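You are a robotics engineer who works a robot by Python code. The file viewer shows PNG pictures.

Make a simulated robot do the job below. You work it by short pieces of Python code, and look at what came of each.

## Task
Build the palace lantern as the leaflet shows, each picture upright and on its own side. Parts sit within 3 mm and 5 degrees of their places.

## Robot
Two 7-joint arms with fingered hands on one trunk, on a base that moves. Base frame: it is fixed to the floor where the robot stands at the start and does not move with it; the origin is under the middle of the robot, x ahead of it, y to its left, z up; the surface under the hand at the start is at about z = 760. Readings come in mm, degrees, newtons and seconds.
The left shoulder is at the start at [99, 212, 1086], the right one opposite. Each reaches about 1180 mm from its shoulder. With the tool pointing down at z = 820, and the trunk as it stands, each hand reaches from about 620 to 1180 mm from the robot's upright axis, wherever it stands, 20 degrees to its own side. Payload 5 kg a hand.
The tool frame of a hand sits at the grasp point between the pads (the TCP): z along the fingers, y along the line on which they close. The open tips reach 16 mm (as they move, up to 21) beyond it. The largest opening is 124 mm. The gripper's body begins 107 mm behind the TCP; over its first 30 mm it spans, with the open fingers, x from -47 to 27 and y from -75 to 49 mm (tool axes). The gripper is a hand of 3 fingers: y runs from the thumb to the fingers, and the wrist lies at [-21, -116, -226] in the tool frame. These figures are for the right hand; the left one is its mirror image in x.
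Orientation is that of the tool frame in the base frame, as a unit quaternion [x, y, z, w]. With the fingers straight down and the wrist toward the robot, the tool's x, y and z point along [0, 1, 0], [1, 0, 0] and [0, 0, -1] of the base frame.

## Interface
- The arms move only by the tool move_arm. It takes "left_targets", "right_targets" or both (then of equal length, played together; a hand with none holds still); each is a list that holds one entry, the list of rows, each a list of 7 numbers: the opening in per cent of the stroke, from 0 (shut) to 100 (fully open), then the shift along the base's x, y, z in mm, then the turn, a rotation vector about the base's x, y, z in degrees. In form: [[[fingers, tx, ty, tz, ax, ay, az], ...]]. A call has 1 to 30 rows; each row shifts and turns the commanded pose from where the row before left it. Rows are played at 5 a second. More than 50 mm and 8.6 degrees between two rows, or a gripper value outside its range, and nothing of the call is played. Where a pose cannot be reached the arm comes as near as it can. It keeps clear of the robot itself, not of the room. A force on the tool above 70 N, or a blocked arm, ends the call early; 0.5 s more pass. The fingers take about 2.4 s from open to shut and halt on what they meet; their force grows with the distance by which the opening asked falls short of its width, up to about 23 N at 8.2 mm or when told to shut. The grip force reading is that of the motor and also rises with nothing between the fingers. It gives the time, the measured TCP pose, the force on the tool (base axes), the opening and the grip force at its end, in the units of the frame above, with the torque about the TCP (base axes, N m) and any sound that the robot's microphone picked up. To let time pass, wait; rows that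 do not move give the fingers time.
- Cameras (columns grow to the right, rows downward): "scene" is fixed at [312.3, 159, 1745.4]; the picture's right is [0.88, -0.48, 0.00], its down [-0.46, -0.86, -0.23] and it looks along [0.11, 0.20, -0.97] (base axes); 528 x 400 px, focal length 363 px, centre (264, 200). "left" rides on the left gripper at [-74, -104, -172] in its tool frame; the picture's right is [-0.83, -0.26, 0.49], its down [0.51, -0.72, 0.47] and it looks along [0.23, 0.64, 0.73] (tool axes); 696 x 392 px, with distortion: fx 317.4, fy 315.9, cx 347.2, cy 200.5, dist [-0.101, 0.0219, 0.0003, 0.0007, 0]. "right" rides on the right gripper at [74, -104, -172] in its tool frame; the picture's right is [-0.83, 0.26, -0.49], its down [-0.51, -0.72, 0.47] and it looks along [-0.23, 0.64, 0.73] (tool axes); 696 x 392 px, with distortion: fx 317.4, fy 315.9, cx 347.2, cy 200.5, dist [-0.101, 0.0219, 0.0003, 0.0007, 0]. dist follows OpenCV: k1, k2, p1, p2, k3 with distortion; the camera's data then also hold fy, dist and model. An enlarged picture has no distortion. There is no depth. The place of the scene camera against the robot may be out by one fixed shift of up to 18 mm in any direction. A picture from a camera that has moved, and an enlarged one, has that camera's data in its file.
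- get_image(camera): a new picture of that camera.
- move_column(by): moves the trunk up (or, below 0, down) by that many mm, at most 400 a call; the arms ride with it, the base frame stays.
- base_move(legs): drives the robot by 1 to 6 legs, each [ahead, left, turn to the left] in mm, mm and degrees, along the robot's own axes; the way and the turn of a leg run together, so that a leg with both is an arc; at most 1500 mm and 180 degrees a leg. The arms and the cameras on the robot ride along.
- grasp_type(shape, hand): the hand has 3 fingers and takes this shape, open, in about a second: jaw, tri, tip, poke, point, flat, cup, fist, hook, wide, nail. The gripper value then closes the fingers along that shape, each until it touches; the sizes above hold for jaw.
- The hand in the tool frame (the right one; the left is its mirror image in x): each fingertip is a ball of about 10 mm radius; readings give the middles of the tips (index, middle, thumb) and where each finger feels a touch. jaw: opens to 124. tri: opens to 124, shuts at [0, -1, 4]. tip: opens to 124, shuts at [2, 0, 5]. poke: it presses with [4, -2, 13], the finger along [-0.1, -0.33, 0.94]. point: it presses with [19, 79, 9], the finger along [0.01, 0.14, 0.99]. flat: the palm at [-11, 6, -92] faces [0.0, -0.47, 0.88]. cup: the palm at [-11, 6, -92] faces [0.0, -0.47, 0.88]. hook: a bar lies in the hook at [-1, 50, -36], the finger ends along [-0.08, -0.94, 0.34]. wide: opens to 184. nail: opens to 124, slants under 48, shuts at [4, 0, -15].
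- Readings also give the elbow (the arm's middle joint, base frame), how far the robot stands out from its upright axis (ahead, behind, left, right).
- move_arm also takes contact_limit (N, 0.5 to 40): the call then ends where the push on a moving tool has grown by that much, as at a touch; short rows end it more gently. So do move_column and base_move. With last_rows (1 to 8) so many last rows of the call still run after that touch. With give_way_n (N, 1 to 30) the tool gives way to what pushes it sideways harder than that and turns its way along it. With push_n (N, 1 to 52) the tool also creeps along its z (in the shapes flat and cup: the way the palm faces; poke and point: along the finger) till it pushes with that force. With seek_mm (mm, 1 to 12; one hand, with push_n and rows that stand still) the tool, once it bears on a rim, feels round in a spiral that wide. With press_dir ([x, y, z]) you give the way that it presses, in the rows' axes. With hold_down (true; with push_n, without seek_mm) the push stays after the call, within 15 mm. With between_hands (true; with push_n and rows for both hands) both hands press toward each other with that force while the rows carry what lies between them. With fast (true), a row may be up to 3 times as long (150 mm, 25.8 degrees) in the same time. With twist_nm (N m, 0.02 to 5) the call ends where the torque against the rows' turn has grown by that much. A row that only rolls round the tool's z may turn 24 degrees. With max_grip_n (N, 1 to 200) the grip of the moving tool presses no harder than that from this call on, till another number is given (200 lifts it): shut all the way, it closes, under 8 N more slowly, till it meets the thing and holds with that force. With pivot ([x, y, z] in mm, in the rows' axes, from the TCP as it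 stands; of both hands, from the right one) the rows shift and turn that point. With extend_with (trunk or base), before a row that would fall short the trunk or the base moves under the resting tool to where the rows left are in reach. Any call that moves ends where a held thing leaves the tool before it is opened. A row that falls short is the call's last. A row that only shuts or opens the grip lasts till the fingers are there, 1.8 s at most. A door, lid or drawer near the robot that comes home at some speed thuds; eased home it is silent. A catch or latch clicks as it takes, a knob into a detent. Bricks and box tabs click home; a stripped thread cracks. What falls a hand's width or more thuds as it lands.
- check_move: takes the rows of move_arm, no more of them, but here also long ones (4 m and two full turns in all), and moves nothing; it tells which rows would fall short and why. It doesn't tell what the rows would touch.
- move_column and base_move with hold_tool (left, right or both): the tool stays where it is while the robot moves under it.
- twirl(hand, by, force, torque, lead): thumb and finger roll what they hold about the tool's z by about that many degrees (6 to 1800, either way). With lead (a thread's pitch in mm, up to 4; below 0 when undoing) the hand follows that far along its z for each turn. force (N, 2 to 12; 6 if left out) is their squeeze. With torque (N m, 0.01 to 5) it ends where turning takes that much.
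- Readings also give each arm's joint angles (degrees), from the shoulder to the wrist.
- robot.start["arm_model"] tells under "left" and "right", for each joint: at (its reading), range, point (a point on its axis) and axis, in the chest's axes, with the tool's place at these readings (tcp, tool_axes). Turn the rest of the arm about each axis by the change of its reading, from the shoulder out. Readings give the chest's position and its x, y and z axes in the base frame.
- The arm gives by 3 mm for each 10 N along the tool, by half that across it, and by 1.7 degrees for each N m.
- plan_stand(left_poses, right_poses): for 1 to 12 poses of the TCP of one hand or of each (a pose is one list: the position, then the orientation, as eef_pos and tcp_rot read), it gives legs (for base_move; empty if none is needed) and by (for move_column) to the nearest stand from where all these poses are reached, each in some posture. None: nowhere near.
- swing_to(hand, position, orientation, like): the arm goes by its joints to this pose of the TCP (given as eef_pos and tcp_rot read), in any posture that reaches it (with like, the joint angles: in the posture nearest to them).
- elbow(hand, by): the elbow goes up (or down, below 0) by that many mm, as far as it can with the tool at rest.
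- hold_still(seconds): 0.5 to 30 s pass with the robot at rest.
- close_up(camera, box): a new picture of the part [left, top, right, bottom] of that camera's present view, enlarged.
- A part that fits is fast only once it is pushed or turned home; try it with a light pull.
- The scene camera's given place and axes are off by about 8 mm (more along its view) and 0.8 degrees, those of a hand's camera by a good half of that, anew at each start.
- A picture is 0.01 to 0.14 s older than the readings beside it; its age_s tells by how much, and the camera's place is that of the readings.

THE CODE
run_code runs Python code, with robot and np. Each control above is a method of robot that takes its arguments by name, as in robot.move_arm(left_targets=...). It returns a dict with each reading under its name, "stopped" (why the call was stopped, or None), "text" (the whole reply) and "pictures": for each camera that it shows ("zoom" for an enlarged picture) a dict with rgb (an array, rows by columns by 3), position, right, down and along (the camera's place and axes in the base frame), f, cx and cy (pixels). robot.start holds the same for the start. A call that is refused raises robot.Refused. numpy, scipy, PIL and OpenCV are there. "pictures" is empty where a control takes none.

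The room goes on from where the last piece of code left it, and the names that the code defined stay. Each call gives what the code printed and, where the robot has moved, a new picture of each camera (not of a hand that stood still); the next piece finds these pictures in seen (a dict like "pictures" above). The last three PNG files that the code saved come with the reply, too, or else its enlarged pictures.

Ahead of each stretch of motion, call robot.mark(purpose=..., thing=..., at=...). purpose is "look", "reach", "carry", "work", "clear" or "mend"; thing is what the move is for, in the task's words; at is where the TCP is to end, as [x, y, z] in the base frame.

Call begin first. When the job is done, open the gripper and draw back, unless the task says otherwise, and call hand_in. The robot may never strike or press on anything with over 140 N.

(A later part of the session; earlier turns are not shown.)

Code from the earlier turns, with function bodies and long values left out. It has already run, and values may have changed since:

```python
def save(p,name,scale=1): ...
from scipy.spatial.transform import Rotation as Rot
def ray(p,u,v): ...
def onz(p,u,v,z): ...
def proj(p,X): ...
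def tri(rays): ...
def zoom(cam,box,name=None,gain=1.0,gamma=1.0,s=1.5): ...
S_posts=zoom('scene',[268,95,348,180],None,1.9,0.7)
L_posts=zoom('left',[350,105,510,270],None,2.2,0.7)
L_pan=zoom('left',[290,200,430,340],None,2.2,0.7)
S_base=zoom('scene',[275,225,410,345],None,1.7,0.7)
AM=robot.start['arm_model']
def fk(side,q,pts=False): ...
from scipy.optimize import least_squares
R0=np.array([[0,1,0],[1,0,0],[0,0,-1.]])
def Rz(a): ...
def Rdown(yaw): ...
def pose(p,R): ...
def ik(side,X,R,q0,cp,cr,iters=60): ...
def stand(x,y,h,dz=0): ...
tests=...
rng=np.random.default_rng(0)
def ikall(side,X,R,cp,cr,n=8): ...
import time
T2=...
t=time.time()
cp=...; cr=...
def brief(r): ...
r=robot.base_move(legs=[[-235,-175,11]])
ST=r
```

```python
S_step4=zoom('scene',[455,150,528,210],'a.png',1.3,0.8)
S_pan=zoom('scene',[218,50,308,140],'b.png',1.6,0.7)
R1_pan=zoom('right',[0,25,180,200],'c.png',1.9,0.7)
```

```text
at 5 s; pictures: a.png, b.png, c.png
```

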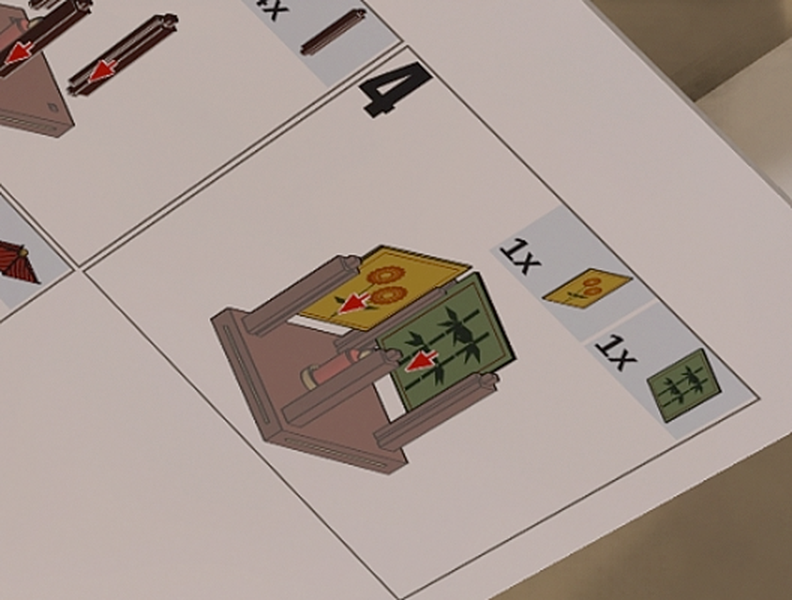

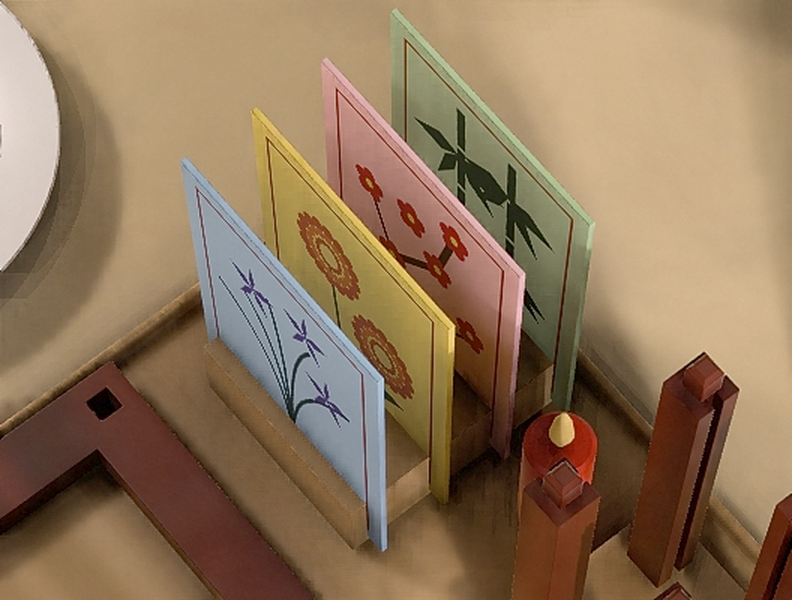

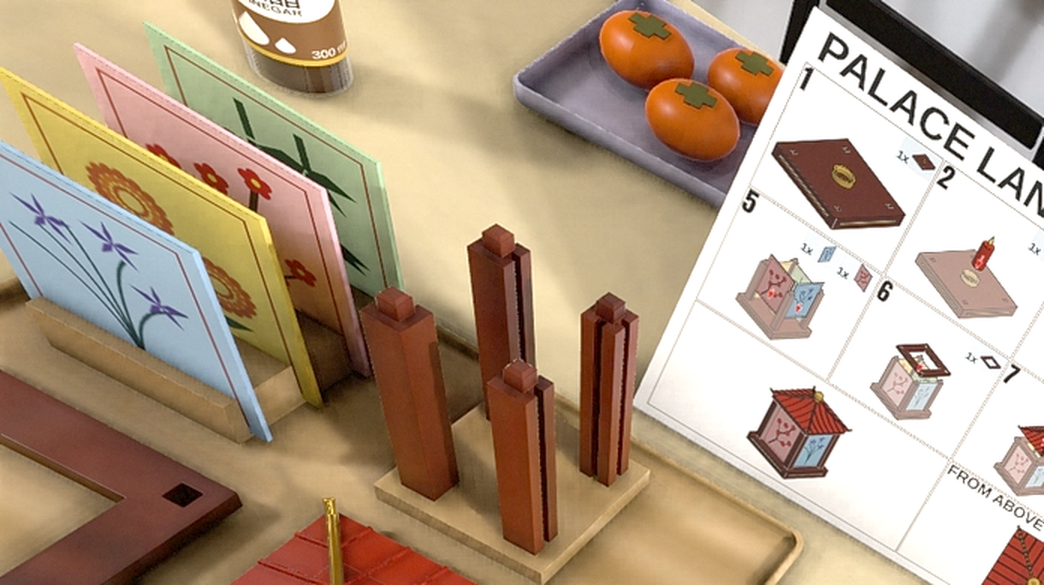

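```python
R1_base=zoom('right',[160,252,330,392],'a.png',2.2,0.7)
L1_base=zoom('left',[495,60,655,180],'b.png',2.0,0.7)
R1_s4=zoom('right',[325,110,395,172],'c.png',1.6,0.7)
```

```text
at 5 s; pictures: a.png, b.png, c.png
```

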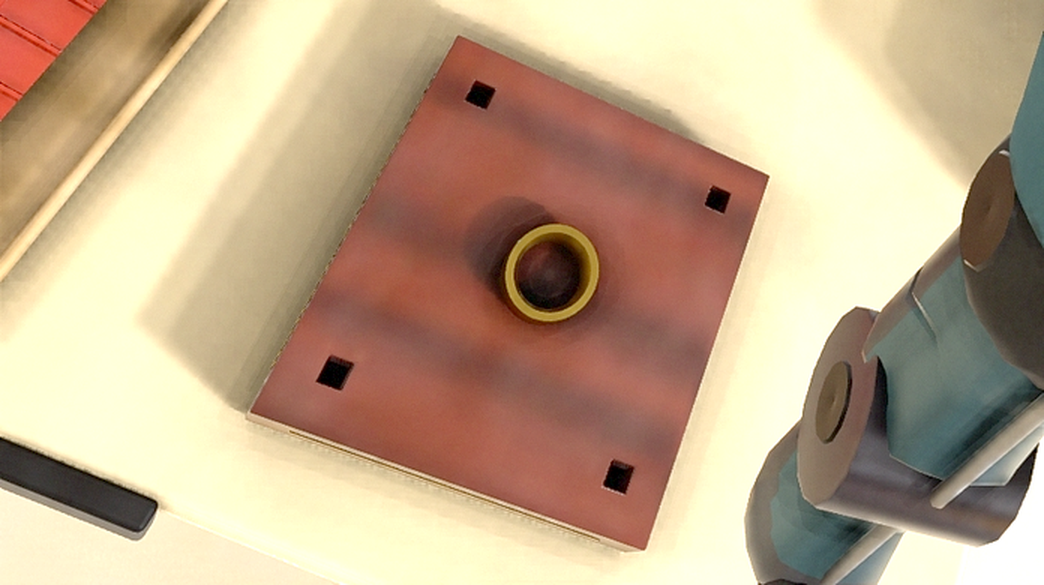

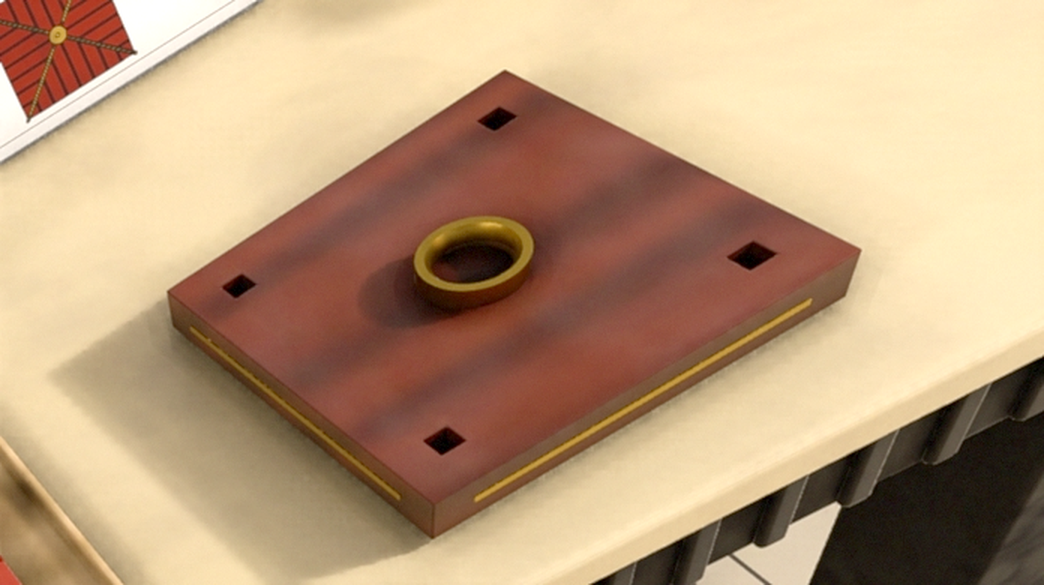

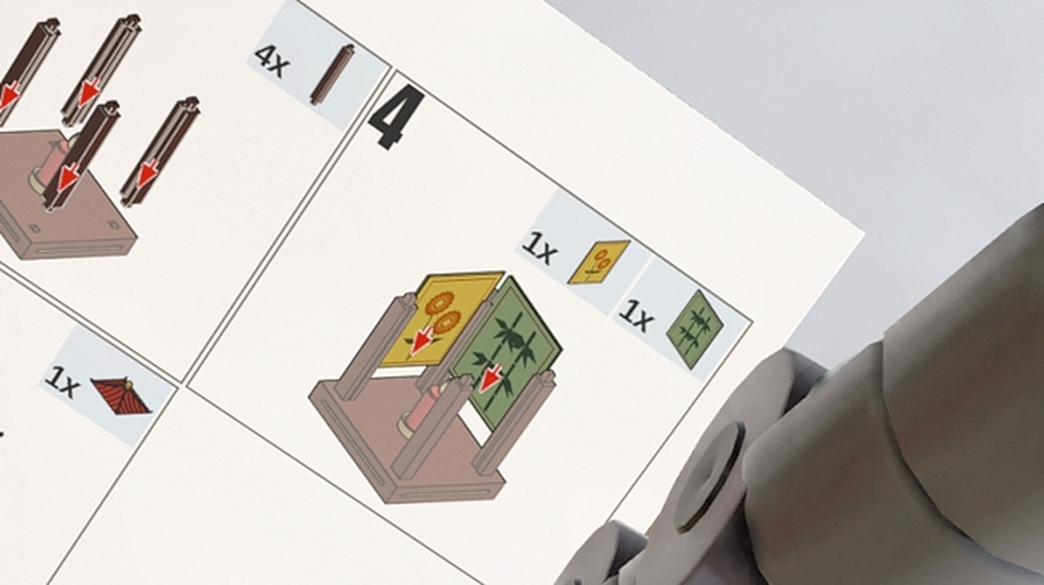

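```python
S_frame=zoom('scene',[165,95,275,185],'a.png',1.9,0.7)
L1_frame=zoom('left',[300,190,420,290],'b.png',2.2,0.7)
L1_posts=zoom('left',[295,88,445,190],'c.png',2.2,0.7)
```

```text
at 5 s; pictures: a.png, b.png, c.png
```

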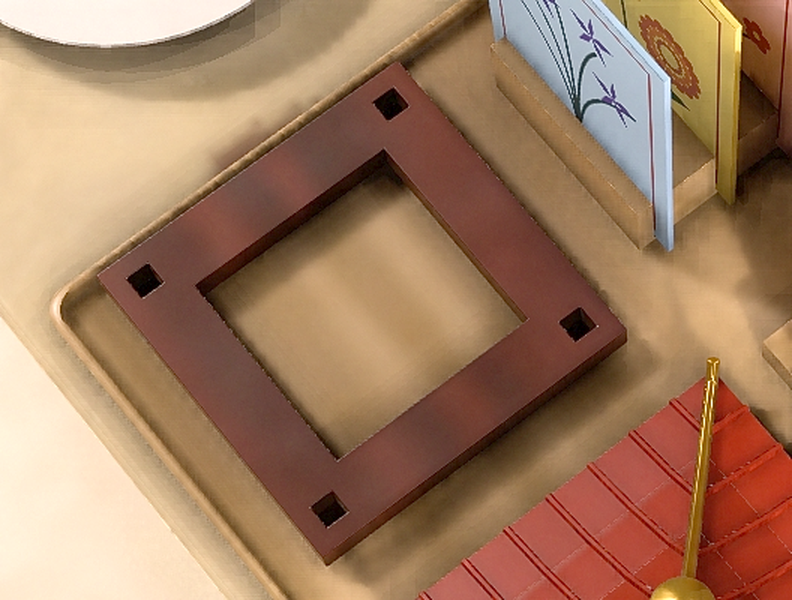

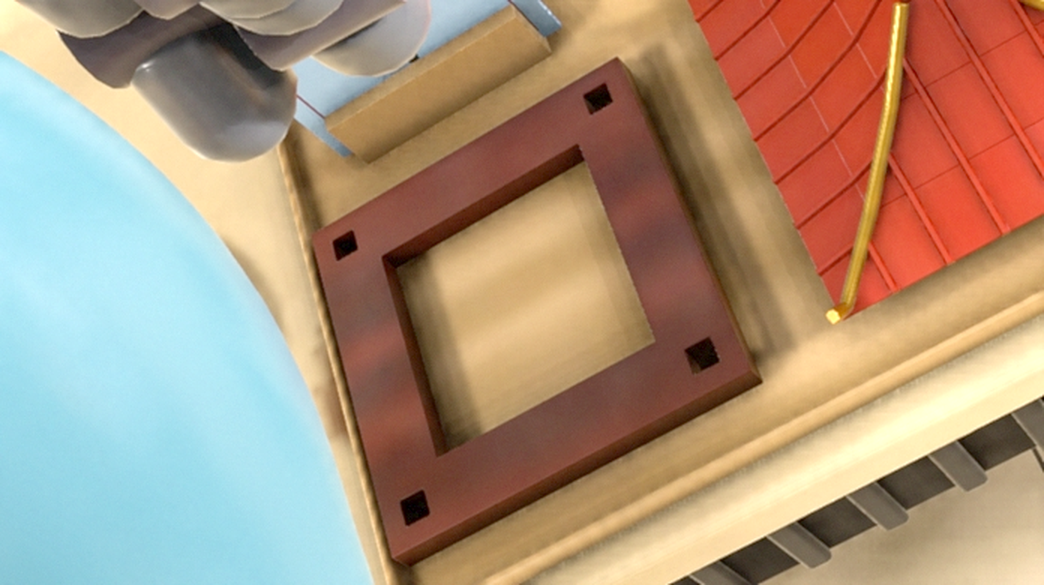

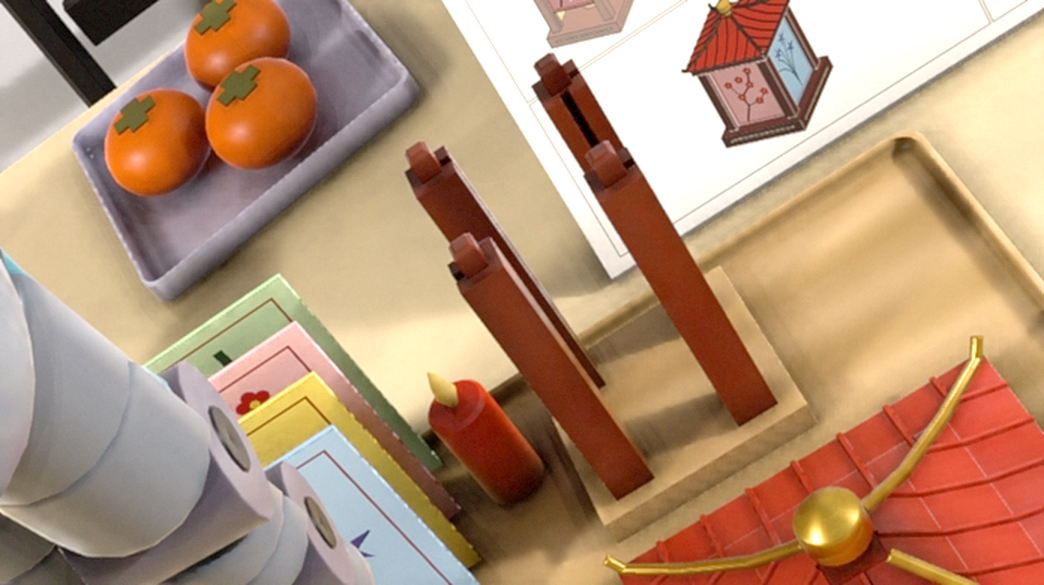

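```python
S_roof=zoom('scene',[205,143,325,243],'a.png',1.7,0.7)
L1_roof=zoom('left',[375,140,505,250],'b.png',2.0,0.7)
R1_roof=zoom('right',[0,165,180,320],'c.png',2.0,0.7)
```

```text
at 5 s; pictures: a.png, b.png, c.png
```

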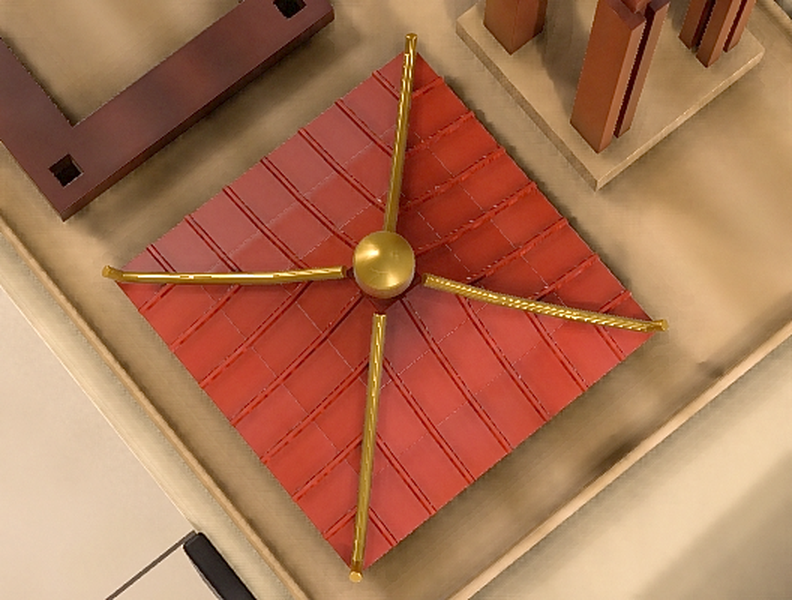

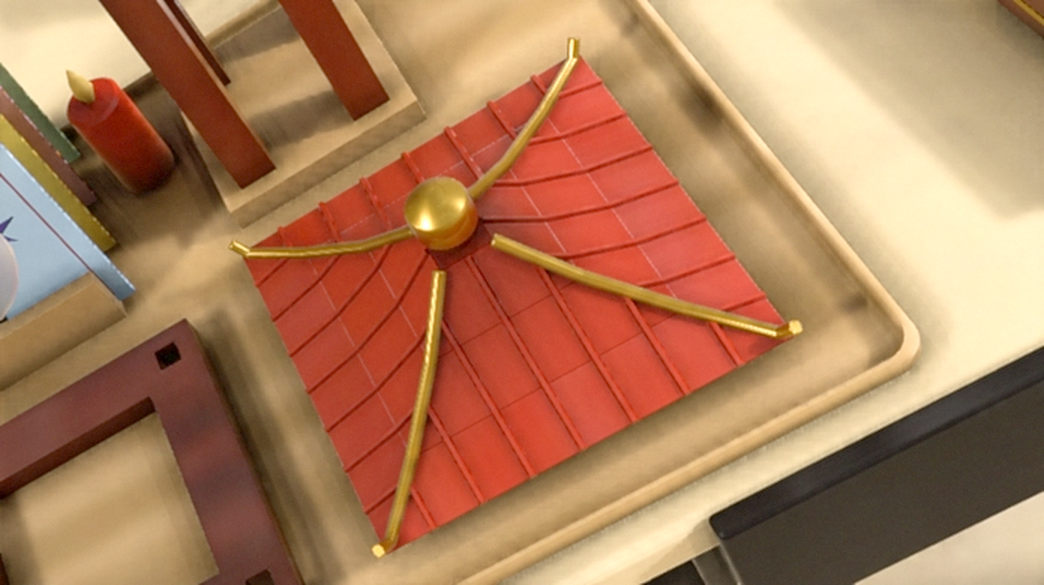

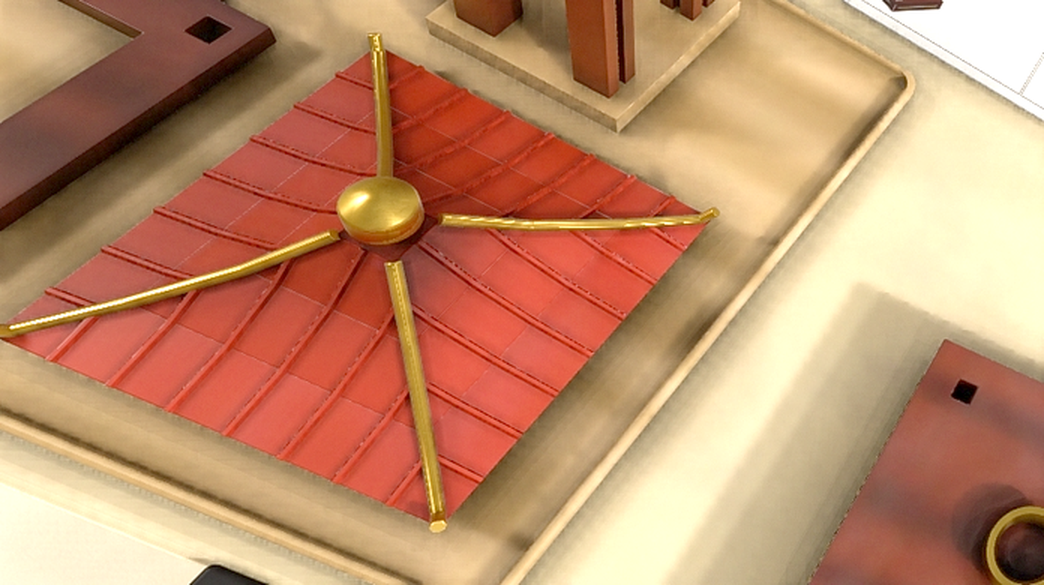

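```python
OBS=[]
def add(p,d,sig=1.0):
    for n,(u,v) in d.items(): OBS.append((p,n,u,v,sig))
add(S_base,dict(cFL=(399,65),cFR=(648,321),cNR=(403,572),cNL=(154,298),hFL=(399,126),hFR=(584,318),hNR=(402,503),hNL=(217,301.5),ring=(406,310)))
add(R1_base,dict(cFL=(459,36),cFR=(769,176),cNR=(645,550),cNL=(248,412),hFL=(480,94.5),hFR=(718,199),hNR=(618.5,477),hNL=(335,372.5),ring=(552,272.5)))
add(L1_base,dict(cFL=(167,291),cFR=(504,70),cNR=(861,250),cNL=(435,503),hFL=(239.5,285.5),hFR=(497,119),hNR=(752,255.5),hNL=(445,440.5),ring=(474,254)))
add(S_frame,dict(fFL=(391,104),fFR=(578,324),fNR=(329,510),fNL=(145,280),fiFL=(386,149),fiFR=(528,320),fiNR=(338,461),fiNL=(196,286)))
add(L1_frame,dict(fFL=(344.5,244.5),fFR=(598,97.5),fNR=(702.5,355),fNL=(414.5,507.5),fiFL=(382,256),fiFR=(578,144),fiNR=(655,341),fiNL=(438,457)))
add(R1_pan,dict(fFR=(182,496),pA=(394,296),pB=(519,368),pC=(611,299),pD=(498,231),bTR=(197,251),yTR=(266,217),kTR=(324,189),gTR=(379,162),kTL=(77,44),gTL=(147,22),holdNR=(541,571),holdNL=(375,485),holdFR=(650,470)))
add(R1_roof,dict(fFR=(208,30),rFL=(375,36),rFR=(716,212),rNR=(438,526)))
add(S_posts,dict(pA=(255,186),pB=(375,320),pC=(527,208),pD=(404,76),flame=(257,119),holdNR=(331,549),holdNL=(164,362),holdFR=(526,397)))
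add(L_posts,dict(pA=(416,285),pB=(586,148),pC=(459,50),pD=(315,172),flame=(329,409),holdNR=(762,391),holdNL=(553,549)),1.5)
add(L1_posts,dict(pA=(462,243),pB=(599,151),pC=(547,62),pD=(418,150),flame=(429,373),bTR=(332,426),yTR=(313,372),kTR=(295,322),gTR=(280,275),rFL=(607,562),rFR=(977,339)))
add(L_pan,dict(fFR=(817,498),bTR=(516,225),yTR=(463,136),kTR=(416,58),rFL=(875,311)))
add(S_pan,dict(bTR=(381,379),yTR=(450,324),kTR=(521,273),gTR=(591,224),bTL=(184,159),yTL=(255,109),kTL=(325,59),gTL=(394,10),fFL=(104,403)))
add(S_roof,dict(rFL=(412,37),rFR=(665,325),rNR=(356,577),rNL=(106,272)))
add(L1_roof,dict(rFL=(233,245),rFR=(573,41),rNR=(796,327),rNL=(379,550)))
def vkey(p): return (p['cam'],)+tuple(np.round(p['position'],1))+tuple(np.round(p['along'],4))
CAL={c:np.zeros(6) for c in('scene','left','right')}; VD={}; PT={}
STAND0=[vkey(L_posts)]
def corr(p,cal=None,vd=None,cam=None):
    c=cam or p['cam']; cal=CAL[c] if cal is None else cal
    M=np.array([p['right'],p['down'],p['along']]).T; U,_,Vt=np.linalg.svd(M); M=U@Vt
    pos=np.array(p['position'])+M@cal[:3]; M2=M@Rot.from_rotvec(np.radians(cal[3:])).as_matrix()
    if vd is None: vd=VD.get(vkey(dict(p,cam=c)))
    if vd is not None:
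        pos=pos+vd[:3]; M2=Rot.from_rotvec(np.radians(vd[3:])).as_matrix()@M2
    q=dict(p); q.update(position=pos,right=M2[:,0],down=M2[:,1],along=M2[:,2]); return q
EXTRA=[]
def bundle(verbose=True,sp=0.4,sr=0.06):
    names=sorted({o[1] for o in OBS}); views=sorted({vkey(o[0]) for o in OBS if o[0]['cam']!='scene'})
    for n in names:
        if n not in PT:
            rs=[ray(corr(o[0]),o[2],o[3]) for o in OBS if o[1]==n]
            PT[n]=tri(rs)[0] if len({vkey(o[0]) for o in OBS if o[1]==n})>1 else rs[0][0]+rs[0][1]*(915-rs[0][0][2])/rs[0][1][2]
    cams=['scene','left','right']
    x0=np.concatenate([CAL[c] for c in cams]+[VD.get(v,np.zeros(6)) for v in views]+[PT[n] for n in names])
    pics={}
    for o in OBS: pics.setdefault(id(o[0]),[]).append(o)
    def unpack(x):
        return {c:x[6*i:6*i+6] for i,c in enumerate(cams)},{v:x[18+6*i:24+6*i] for i,v in enumerate(views)},{n:x[18+6*len(views)+3*i:21+6*len(views)+3*i] for i,n in enumerate(names)}
    def res(x,rep=False):
        C,V,P=unpack(x); out=[]
        for os_ in pics.values():
            p=os_[0][0]; q=corr(p,C[p['cam']],V.get(vkey(p),np.zeros(6)))
            e=np.atleast_2d(proj(q,[P[o[1]] for o in os_]))-np.array([[o[2],o[3]] for o in os_])
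            out.append((e/np.array([o[4] for o in os_])[:,None]).ravel())
            if rep: print(p['cam'],np.round(p['position']),'rms %.1f'%np.sqrt((e**2).mean()),[(o[1],d.round(1).tolist()) for o,d in zip(os_,e) if np.abs(d).max()>2.2])
        out+= [C['scene']/[12,12,12,.6,.6,.6],C['left']/[3,3,3,.35,.35,.35],C['right']/[3,3,3,.35,.35,.35]]
        for v in views: out.append(V[v]/([2,2,1,.15,.15,.2] if v in STAND0 else [sp]*3+[sr]*3))
        for grp in (['hFL','hFR','hNR','hNL','cFL','cFR','cNR','cNL'],['fFL','fFR','fNR','fNL','fiFL','fiFR','fiNR','fiNL'],['pA','pB','pC','pD'],['bTR','yTR','kTR','gTR','bTL','yTL','kTL','gTL'],['rFL','rFR','rNR','rNL']):
            z=np.array([P[n][2] for n in grp]); out.append((z-z.mean())/0.2)
        sq=[]
        for g in 'hf':
            a=[P[g+k] for k in('FL','FR','NR','NL')]
            sq+=[np.linalg.norm(a[i]-a[i-1]) for i in range(4)]+[np.linalg.norm(a[i]-a[i+2])/2**.5 for i in range(2)]
        sq=np.array(sq); out.append((sq-sq.mean())/0.1)
        for f in EXTRA: out.append(np.atleast_1d(f(P)))
        return np.concatenate(out)
    s=least_squares(res,x0,loss='soft_l1',f_scale=2.0,x_scale='jac',max_nfev=30)
    C,V,P=unpack(s.x); CAL.update(C); VD.update(V); PT.update(P)
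    if verbose:
        res(s.x,True)
        cov=np.linalg.pinv(s.jac.T@s.jac); sd=unpack(np.sqrt(np.diag(cov)))
        for c in cams: print(c,CAL[c].round(2).tolist(),sd[0][c].round(2).tolist())
        for v in views: print(v[:4],VD[v].round(2).tolist())
        print('; '.join('%s %s'%(n,PT[n].round(1).tolist()) for n in names)); print('sd',sd[2]['hFL'],sd[2]['pA'],'spacing',np.linalg.norm(PT['hFL']-PT['hFR']))
bundle()
```

```text
scene [ 312.  159. 1745.] rms 0.4 []
right [ 323.  122. 1392.] rms 0.4 []
left [  32.  307. 1373.] rms 0.4 []
scene [ 312.  159. 1745.] rms 0.4 []
left [  32.  307. 1373.] rms 0.6 []
right [ 323.  122. 1392.] rms 0.9 [('yTR', [-2.4, 1.0])]
right [ 323.  122. 1392.] rms 0.5 []
scene [ 312.  159. 1745.] rms 0.8 []
left [ 346.  450. 1190.] rms 1.3 [('pB', [-2.2, 0.1]), ('holdNR', [-2.4, -1.8])]
left [  32.  307. 1373.] rms 0.6 []
left [ 346.  450. 1190.] rms 0.6 []
scene [ 312.  159. 1745.] rms 0.7 [('yTR', [2.3, 0.7])]
scene [ 312.  159. 1745.] rms 0.5 []
left [  32.  307. 1373.] rms 0.8 []
scene [9.9, -1.86, 14.7, 0.35, -0.34, 0.02] [2.84, 3.04, 3.02, 0.17, 0.16, 0.21]
left [-1.3, 1.51, -2.24, 0.09, 0.12, 0.09] [2.35, 2.54, 2.36, 0.15, 0.15, 0.18]
right [0.26, -0.86, 1.75, 0.38, -0.13, -0.13] [2.31, 2.31, 2.33, 0.2, 0.18, 0.18]
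('left', np.float64(32.4), np.float64(307.2), np.float64(1373.0)) [-0.14, 0.02, -0.16, -0.0, 0.02, -0.02]
('left', np.float64(346.5), np.float64(450.2), np.float64(1190.0)) [2.92, -0.62, 1.42, -0.01, -0.1, 0.16]
('right', np.float64(323.0), np.float64(122.1), np.float64(1392.5)) [0.03, 0.0, -0.01, 0.0, -0.0, 0.01]
bTL [496.2, 665.2, 910.4]; bTR [518.8, 548.8, 910.4]; cFL [560.1, 174.8, 785.2]; cFR [603.4, 4.1, 785.3]; cNL [388.8, 131.9, 785.3]; cNR [432.4, -39.5, 785.2]; fFL [440.7, 661.2, 771.6]; fFR [464.3, 532.1, 771.6]; fNL [311.5, 637.6, 771.6]; fNR [335.2, 508.4, 771.6]; fiFL [428.8, 643.1, 771.5]; fiFR [446.5, 544.3, 771.6]; fiNL [329.3, 625.0, 771.6]; fiNR [347.7, 526.0, 771.6]; flame [592.0, 531.6, 844.9]; gTL [597.0, 684.1, 910.4]; gTR [618.9, 567.3, 910.4]; hFL [543.9, 147.4, 785.3]; hFR [576.1, 20.2, 785.3]; hNL [416.6, 115.2, 785.3]; hNR [448.8, -12.1, 785.3]; holdFR [648.2, 405.2, 774.6]; holdNL [529.4, 486.4, 774.0]; holdNR [548.6, 387.0, 774.9]; kTL [563.4, 677.9, 910.4]; kTR [585.9, 561.7, 910.4]; pA [551.0, 471.0, 937.6]; pB [562.5, 410.0, 937.7]; pC [627.5, 421.7, 937.6]; pD [615.5, 482.9, 937.6]; rFL [506.0, 488.1, 778.5]; rFR [540.2, 312.4, 778.5]; rNL [330.1, 454.1, 778.6]; rNR [364.3, 277.9, 778.6]; ring [496.3, 67.6, 796.9]; yTL [529.8, 671.4, 910.4]; yTR [552.7, 555.4, 910.4]
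sd [3.4 2.7 4.1] [3.4 3.1 3.4] spacing 131.27775530815728
at 5 s; pictures: none, as the robot has not moved
```

```python
S_lh=zoom('scene',[0,130,135,255],'a.png',1.6,0.7)
S_rh=zoom('scene',[320,245,470,395],'b.png',1.6,0.7)
def tool(r,s):
    return np.array(r[s+'_eef_pos']),Rot.from_quat(r[s+'_tcp_rot']).as_matrix()
X,R=tool(ST,'left')
q=corr(S_lh)
print([proj(q,X+R@np.array(t)) for t in ST['left_fingertips']])
for z in (-20,-50,-80):
    print(z,proj(q,X+R@np.array([0,70,z])),proj(q,X+R@np.array([20,70,z])))
X,R=tool(ST,'right')
q=corr(S_rh)
print([proj(q,X+R@np.array(t)) for t in ST['right_fingertips']])
```

```text
[array([546.7, 263. ]), array([504.8, 204.8]), array([140.7, 526.3])]
-20 [496.2 220.8] [460.  173.2]
-50 [451.1 190.5] [413.1 140.4]
-80 [400.4 156.5] [360.5 103.6]
[array([437.,  82.]), array([487.9, 135.1]), array([150.1, 382.6])]
at 5 s; pictures: a.png, b.png
```

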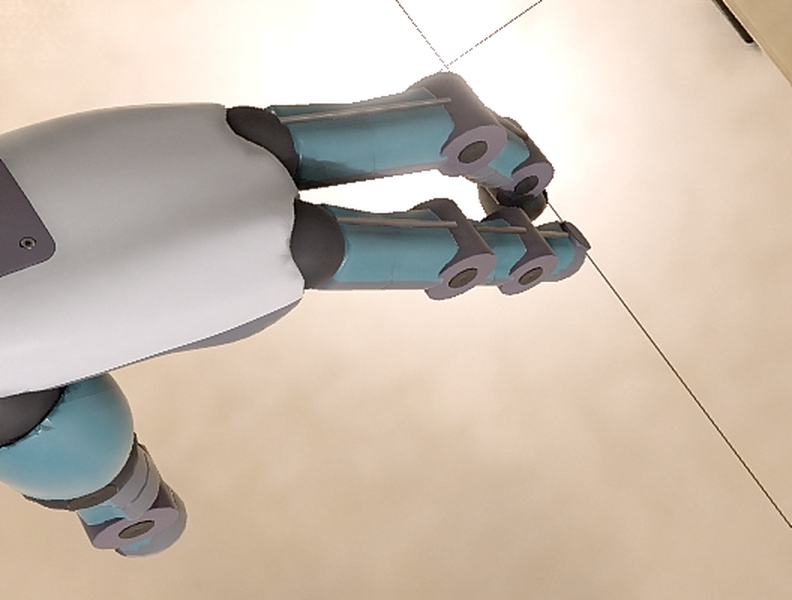

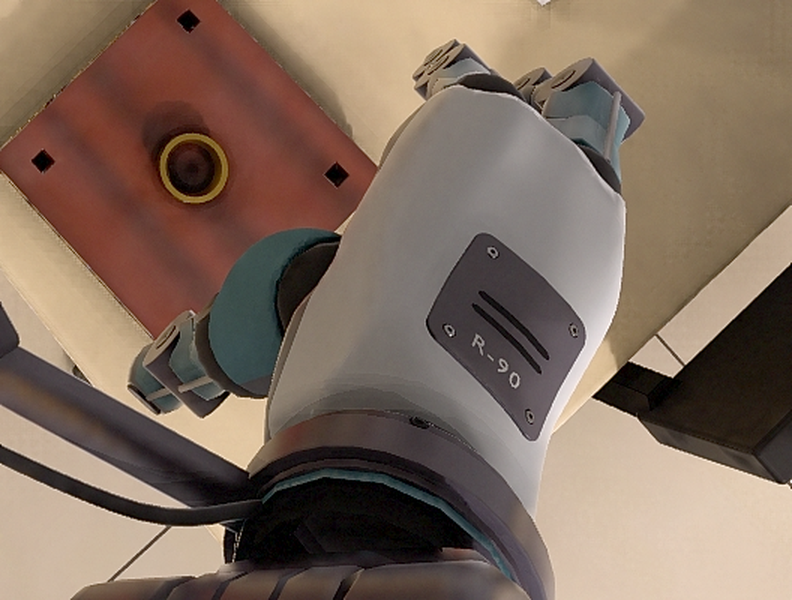

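```python
a=zoom('scene',[400,240,528,400],'a.png',2.5,0.55)
b=zoom('left',[520,0,696,130],'b.png',2.5,0.55)
c=zoom('right',[400,60,696,392],'c.png',2.5,0.55)
```

```text
at 5 s; pictures: a.png, b.png, c.png
```

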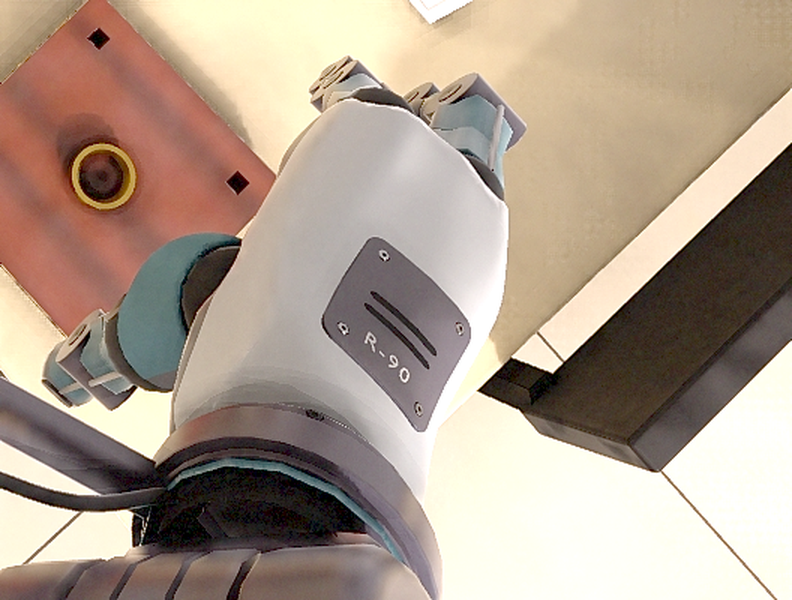

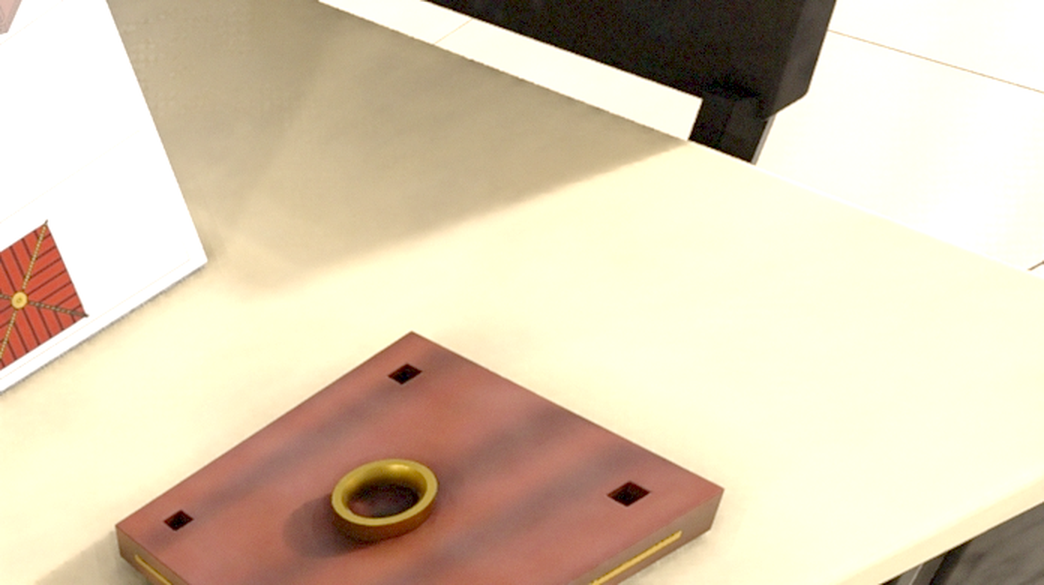

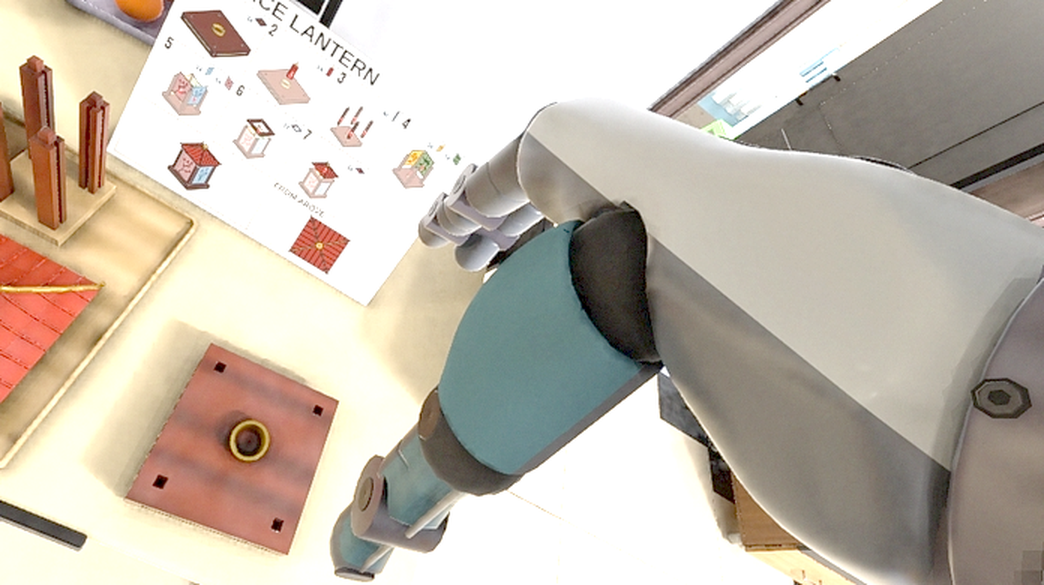

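```python
X1,e=tri([ray(corr(a),543,432),ray(corr(b),807,95)]);print(X1,e)
X2,e=tri([ray(corr(a),523,412),ray(corr(b),764,117)]);print(X2,e)
for z in (800,850,900,950,1000): print(z,onz(corr(a),657,472,z),onz(corr(a),625,443,z))
Cp2=np.array(ST['chest position']); CR2=np.array(ST['chest axes']).T
# camera mounts in the tool frame, from a reading
MNT={}
for s,p in (('left',L1_base),('right',R1_base)):
    X,R=tool(ST,s); M=np.array([p['right'],p['down'],p['along']]).T
    MNT[s]=(R.T@(p['position']-X),R.T@M); print(s,MNT[s][0],MNT[s][1].round(3).tolist())
def campic(s,X,R):
    p=dict(robot.start['pictures'][s]); M=R@MNT[s][1]
    p.update(position=X+R@MNT[s][0],right=M[:,0],down=M[:,1],along=M[:,2],cam=s); return p
PC=np.array([496.3,67.7,785.3])
def observer(az,dist,z,px,roll):
    c=PC+[dist*np.cos(np.radians(az)),dist*np.sin(np.radians(az)),0]; c[2]=z
    t=PC+[0,0,90]-c; t/=np.linalg.norm(t)
    r_=np.cross(t,[0,0,1]); r_/=np.linalg.norm(r_); d_=np.cross(t,r_)
    M=np.array([r_,d_,t]).T@Rz(roll)@Rot.from_euler('y',px,degrees=True).as_matrix()
    R=M@MNT['right'][1].T; return c-R@MNT['right'][0],R
for az in (-76,-100,-120):
  for roll in (-30,0,30):
    X,R=observer(az,450,1040,25,roll)
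    res=ikall('right',X,R,Cp2,CR2,4)
    p=campic('right',X,R)
    print(az,roll,X,'z',R[:,2].round(2).tolist(),'wrist',X+R@[-21,-116,-226],[ (int(m),q.round().tolist()) for m,q in res[:1]],proj(p,[PC,PC+[0,0,170]]).round().tolist())
```

```text
[ 676.8 -219.6  750. ] [0.8, 0.8]
[ 672.8 -200.6  751.6] [1.2, 1.2]
800 [ 708.6 -252.9  800. ] [ 701.  -229.5  800. ]
850 [ 687.9 -230.8  850. ] [ 680.8 -208.7  850. ]
900 [ 667.2 -208.7  900. ] [ 660.5 -187.8  900. ]
950 [ 646.5 -186.6  950. ] [ 640.2 -167.   950. ]
1000 [ 625.9 -164.5 1000. ] [ 620.  -146.2 1000. ]
left [ -72.7 -103.1 -173.7] [[-0.831, 0.506, 0.231], [-0.261, -0.722, 0.641], [0.491, 0.473, 0.732]]
right [  73.8 -104.  -171.8] [[-0.83, -0.508, -0.23], [0.264, -0.721, 0.641], [-0.492, 0.471, 0.732]]
-76 -30 [ 660.4 -170.1  983.4] z [-0.04, 0.66, -0.75] wrist [ 703.  -403.8 1075.7] [(48, [91.0, 39.0, -67.0, 60.0, -31.0, 66.0, 89.0])] [[172.0, 251.0], [232.0, 153.0]]
-76 0 [ 655.7 -189.7  934.5] z [-0.29, 0.6, -0.74] wrist [ 702.2 -420.  1033.4] [(47, [83.0, 36.0, -54.0, 57.0, -47.0, 68.0, 121.0])] [[203.0, 257.0], [203.0, 144.0]]
-76 30 [ 625.9 -211.5  896.6] z [-0.51, 0.6, -0.62] wrist [ 679.4 -438.7  998.9] [(40, [72.0, 32.0, -34.0, 60.0, 111.0, -75.0, -24.0])] [[232.0, 248.0], [172.0, 150.0]]
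-100 -30 [ 549.5 -216.3  983.4] z [0.23, 0.62, -0.75] wrist [ 493.4 -447.2 1075.7] [(41, [107.0, 64.0, -103.0, 102.0, 9.0, 20.0, 66.0])] [[172.0, 251.0], [232.0, 153.0]]
-100 0 [ 537.2 -232.3  934.5] z [-0.02, 0.67, -0.74] wrist [ 486.  -461.6 1033.4] [(43, [89.0, 64.0, -85.0, 101.0, -20.0, 18.0, 117.0])] [[203.0, 257.0], [203.0, 144.0]]
-100 30 [ 501.2 -240.   896.6] z [-0.23, 0.75, -0.62] wrist [ 457.6 -469.4  998.9] [(41, [63.0, 62.0, -55.0, 103.0, 117.0, -25.0, -2.0])] [[232.0, 248.0], [172.0, 150.0]]
-120 -30 [ 449.2 -217.4  983.4] z [0.43, 0.51, -0.75] wrist [ 317.4 -415.1 1075.7] [(15, [112.0, 72.0, -114.0, 128.0, 141.0, 21.0, -66.0])] [[172.0, 251.0], [232.0, 153.0]]
-120 0 [ 432.1 -228.2  934.5] z [0.21, 0.64, -0.74] wrist [ 305.6 -426.2 1033.4] [(16, [65.0, 72.0, -67.0, 127.0, -7.0, -18.0, 101.0])] [[203.0, 257.0], [203.0, 144.0]]
-120 30 [ 395.6 -223.1  896.6] z [0.04, 0.78, -0.62] wrist [ 276.3 -423.8  998.9] [(15, [41.0, 67.0, -45.0, 128.0, 14.0, -23.0, 102.0])] [[232.0, 248.0], [172.0, 150.0]]
at 5 s; pictures: none, as the robot has not moved
```

```python
from scipy.spatial.transform import Slerp
CMD={s:list(tool(ST,s))+[100.0] for s in('left','right')}
def pct(w): return float(np.clip(w/124*100,0,100))
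def plan(side,wps,v=38,w=7,n=None,blend=40):
    """wps: list of (pos,R,grip%) ; smooth rows from the commanded pose through rounded corners"""
    K=[tuple(CMD[side])]+[(np.array(p,float),R,g) for p,R,g in wps]
    L=[max(np.linalg.norm(b[0]-a[0])/v,np.degrees(Rot.from_matrix(b[1]@a[1].T).magnitude())/w,1e-3) for a,b in zip(K,K[1:])]
    T=np.r_[0,np.cumsum(L)]; tot=T[-1]
    sl=Slerp(T,Rot.from_matrix([k[1] for k in K])); Pk=np.array([k[0] for k in K]); G=[k[2] for k in K]
    if n is None: n=int(np.ceil(tot+min(2,tot*0.6)))
    n=max(n,1); a=min(max(n-tot,0),n/2,3) if n>1 else 0
    def s_of(t):
        if a<1e-6: return t/n
        vv=1/(n-a)
        return vv*t*t/(2*a) if t<a else (1-vv*(n-t)**2/(2*a) if t>n-a else vv*(t-a/2))
    def pos(t):
        h=min(blend/v,t,tot-t)
        ts=np.linspace(t-h,t+h,9)
        return np.array([np.interp(ts,T,Pk[:,i]).mean() for i in range(3)])
    rows=[];pp,pr=K[0][0],K[0][1]
    for i in range(1,n+1):
        t=min(s_of(i)*tot,tot); p=pos(t); R=sl(t).as_matrix()
        rows.append([float(np.interp(t,T,G))]+list(map(float,p-pp))+list(map(float,Rot.from_matrix(R@pr.T).as_rotvec(degrees=True)))); pp,pr=p,R
    return rows,[K[-1][0],K[-1][1],K[-1][2]]
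LAST=ST
def sync(r,side,force=False):
    X,R=tool(r,side)
    if force or r['stopped']: CMD[side][0]=X; CMD[side][1]=R
def go(left=None,right=None,v=38,w=7,blend=40,check=False,hold=0,n=None,**kw):
    global LAST
    W={s:x for s,x in(('left',left),('right',right)) if x}
    n=n or max(len(plan(s,x,v,w,None,blend)[0]) for s,x in W.items())
    PL={s:plan(s,x,v,w,n,blend) for s,x in W.items()}
    args={s+'_targets':[PL[s][0]+[[PL[s][1][2],0,0,0,0,0,0]]*hold] for s in W}
    if check: print(n,robot.check_move(**args)['text']); return
    r=robot.move_arm(**args,**kw)
    for s in W: CMD[s]=PL[s][1]; sync(r,s)
    LAST=r; brief(r)
    for s in W: print(' err',s,tool(r,s)[0]-CMD[s][0],'q',r[s+'_joint angles'],'tips',r[s+'_fingertips'])
    ex=[l for l in r['text'].split('\n') if not any(l.startswith(k) for k in('time_s','left_eef','left_tcp','left_wrist_f','left_ft','left_width','left_grip','left_shape','left_fingertips','left_joint','left_elbow','right_','trunk','robot x','stands','chest'))]
    if ex: print(ex)
    return r
XO,RO=observer(-100,480,1040,25,-30)
Lw=[((585,527,1020),Rdown(0),pct(48))]; Rw=[(XO,RO,100)]
print(XO); go(Lw,Rw,check=True)
```

```text
[ 544.5 -244.8  987. ]
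16 every row is in reach
left fingertips at the last pose, as now bent (base frame): [[658.0, 522.0, 1014.0], [658.0, 547.0, 1013.0], [515.0, 530.0, 1017.0]]
right fingertips at the last pose, as now bent (base frame): [[554.0, -186.0, 1029.0], [579.0, -192.0, 1030.0], [533.0, -291.0, 934.0]]
at 5 s; pictures: scene
```

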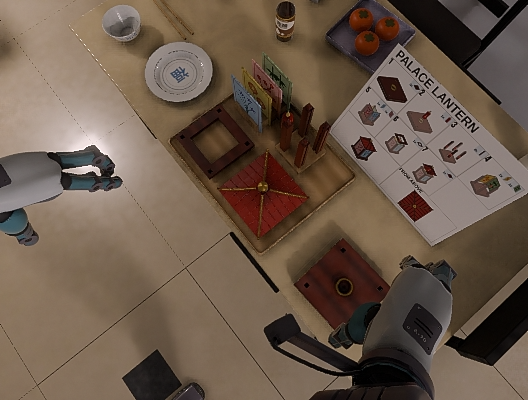

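```python
robot.mark(purpose='reach',thing='candle',at=[585,527,1020])
r=go(Lw,Rw); print(r['chest position'],r['left_elbow'],r['right_elbow'])
```

```text
stopped: None t 8.8
left [587.0, 529.2, 1018.4] rv [-0.32, 0.0, 0.32] F [0.9, -0.5, -0.7] T [-0.02, -0.01, 0.02] w 48.7 g 0.0
right [547.1, -241.5, 984.5] rv [24.96, -38.24, 68.87] F [0.6, 0.4, -0.1] T [-0.02, 0.03, -0.02] w 123.8 g 0.1
 err left [ 2.   2.2 -1.6] q [-46.2, 131.5, 47.3, 55.1, 129.8, -39.2, -20.2] tips [[-8.0, 33.0, 4.4], [14.7, 34.1, 4.2], [0.6, -34.8, 2.8]]
 err right [ 2.6  3.3 -2.5] q [60.8, 59.3, -41.5, 102.6, 129.4, -31.7, -67.6] tips [[8.5, 71.4, 4.3], [-15.8, 72.4, 5.2], [-0.2, -71.9, 1.8]]
["left joints allow a turn about the tool's z of: [30.0, -100.0]", "right joints allow a turn about the tool's z of: [20.0, -150.0]"]
[-168.2, -188.2, 1270.1] [59.8, 419.4, 1345.4] [143.5, -749.7, 1062.5]
at 9 s; pictures: scene, right, left
```

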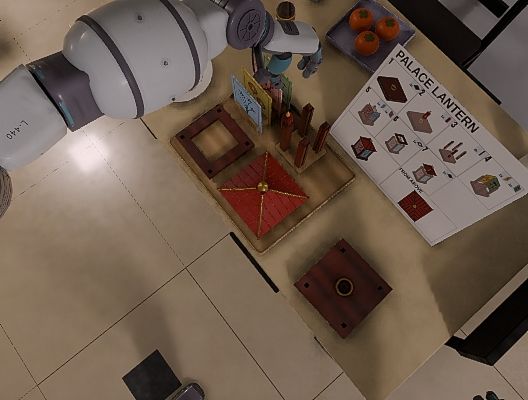

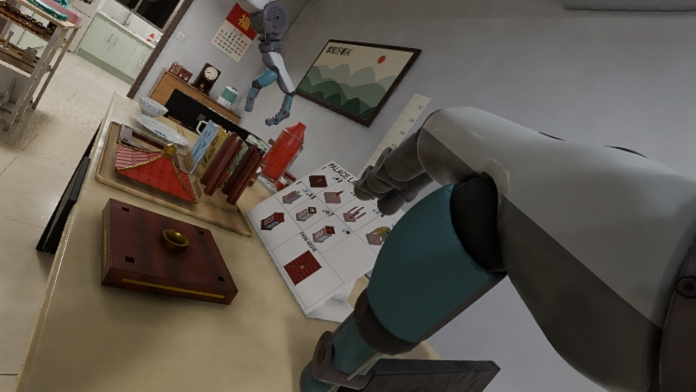

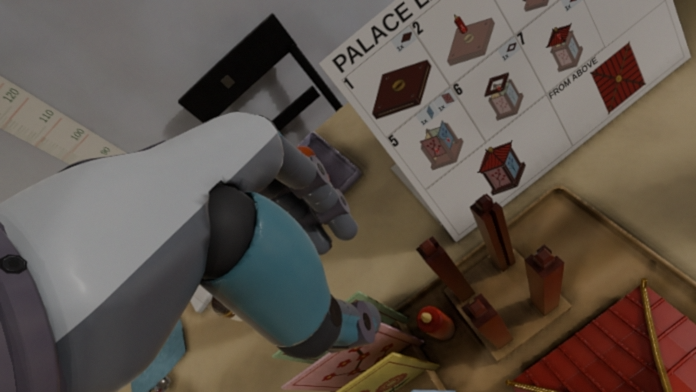

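```python
for s in ('left','right'):
    p=seen[s]; X,R=tool(LAST,s); M=np.array([p['right'],p['down'],p['along']]).T
    MNT[s]=(R.T@(p['position']-X),R.T@M); print(s,MNT[s][0],MNT[s][1].round(3).tolist())
L2_posts=zoom('left',[395,185,600,375],'a.png',2.2,0.7)
R2_base=zoom('right',[90,185,250,315],'b.png',2.4,0.65)
R2_posts=zoom('right',[100,100,290,220],'c.png',2.0,0.7)
```

```text
left [ -73.7 -102.7 -173.7] [[-0.828, 0.51, 0.232], [-0.264, -0.721, 0.64], [0.494, 0.469, 0.732]]
right [  71.5 -103.3 -173.7] [[-0.831, -0.506, -0.23], [0.262, -0.722, 0.641], [-0.491, 0.472, 0.732]]
at 9 s; pictures: a.png, b.png, c.png
```

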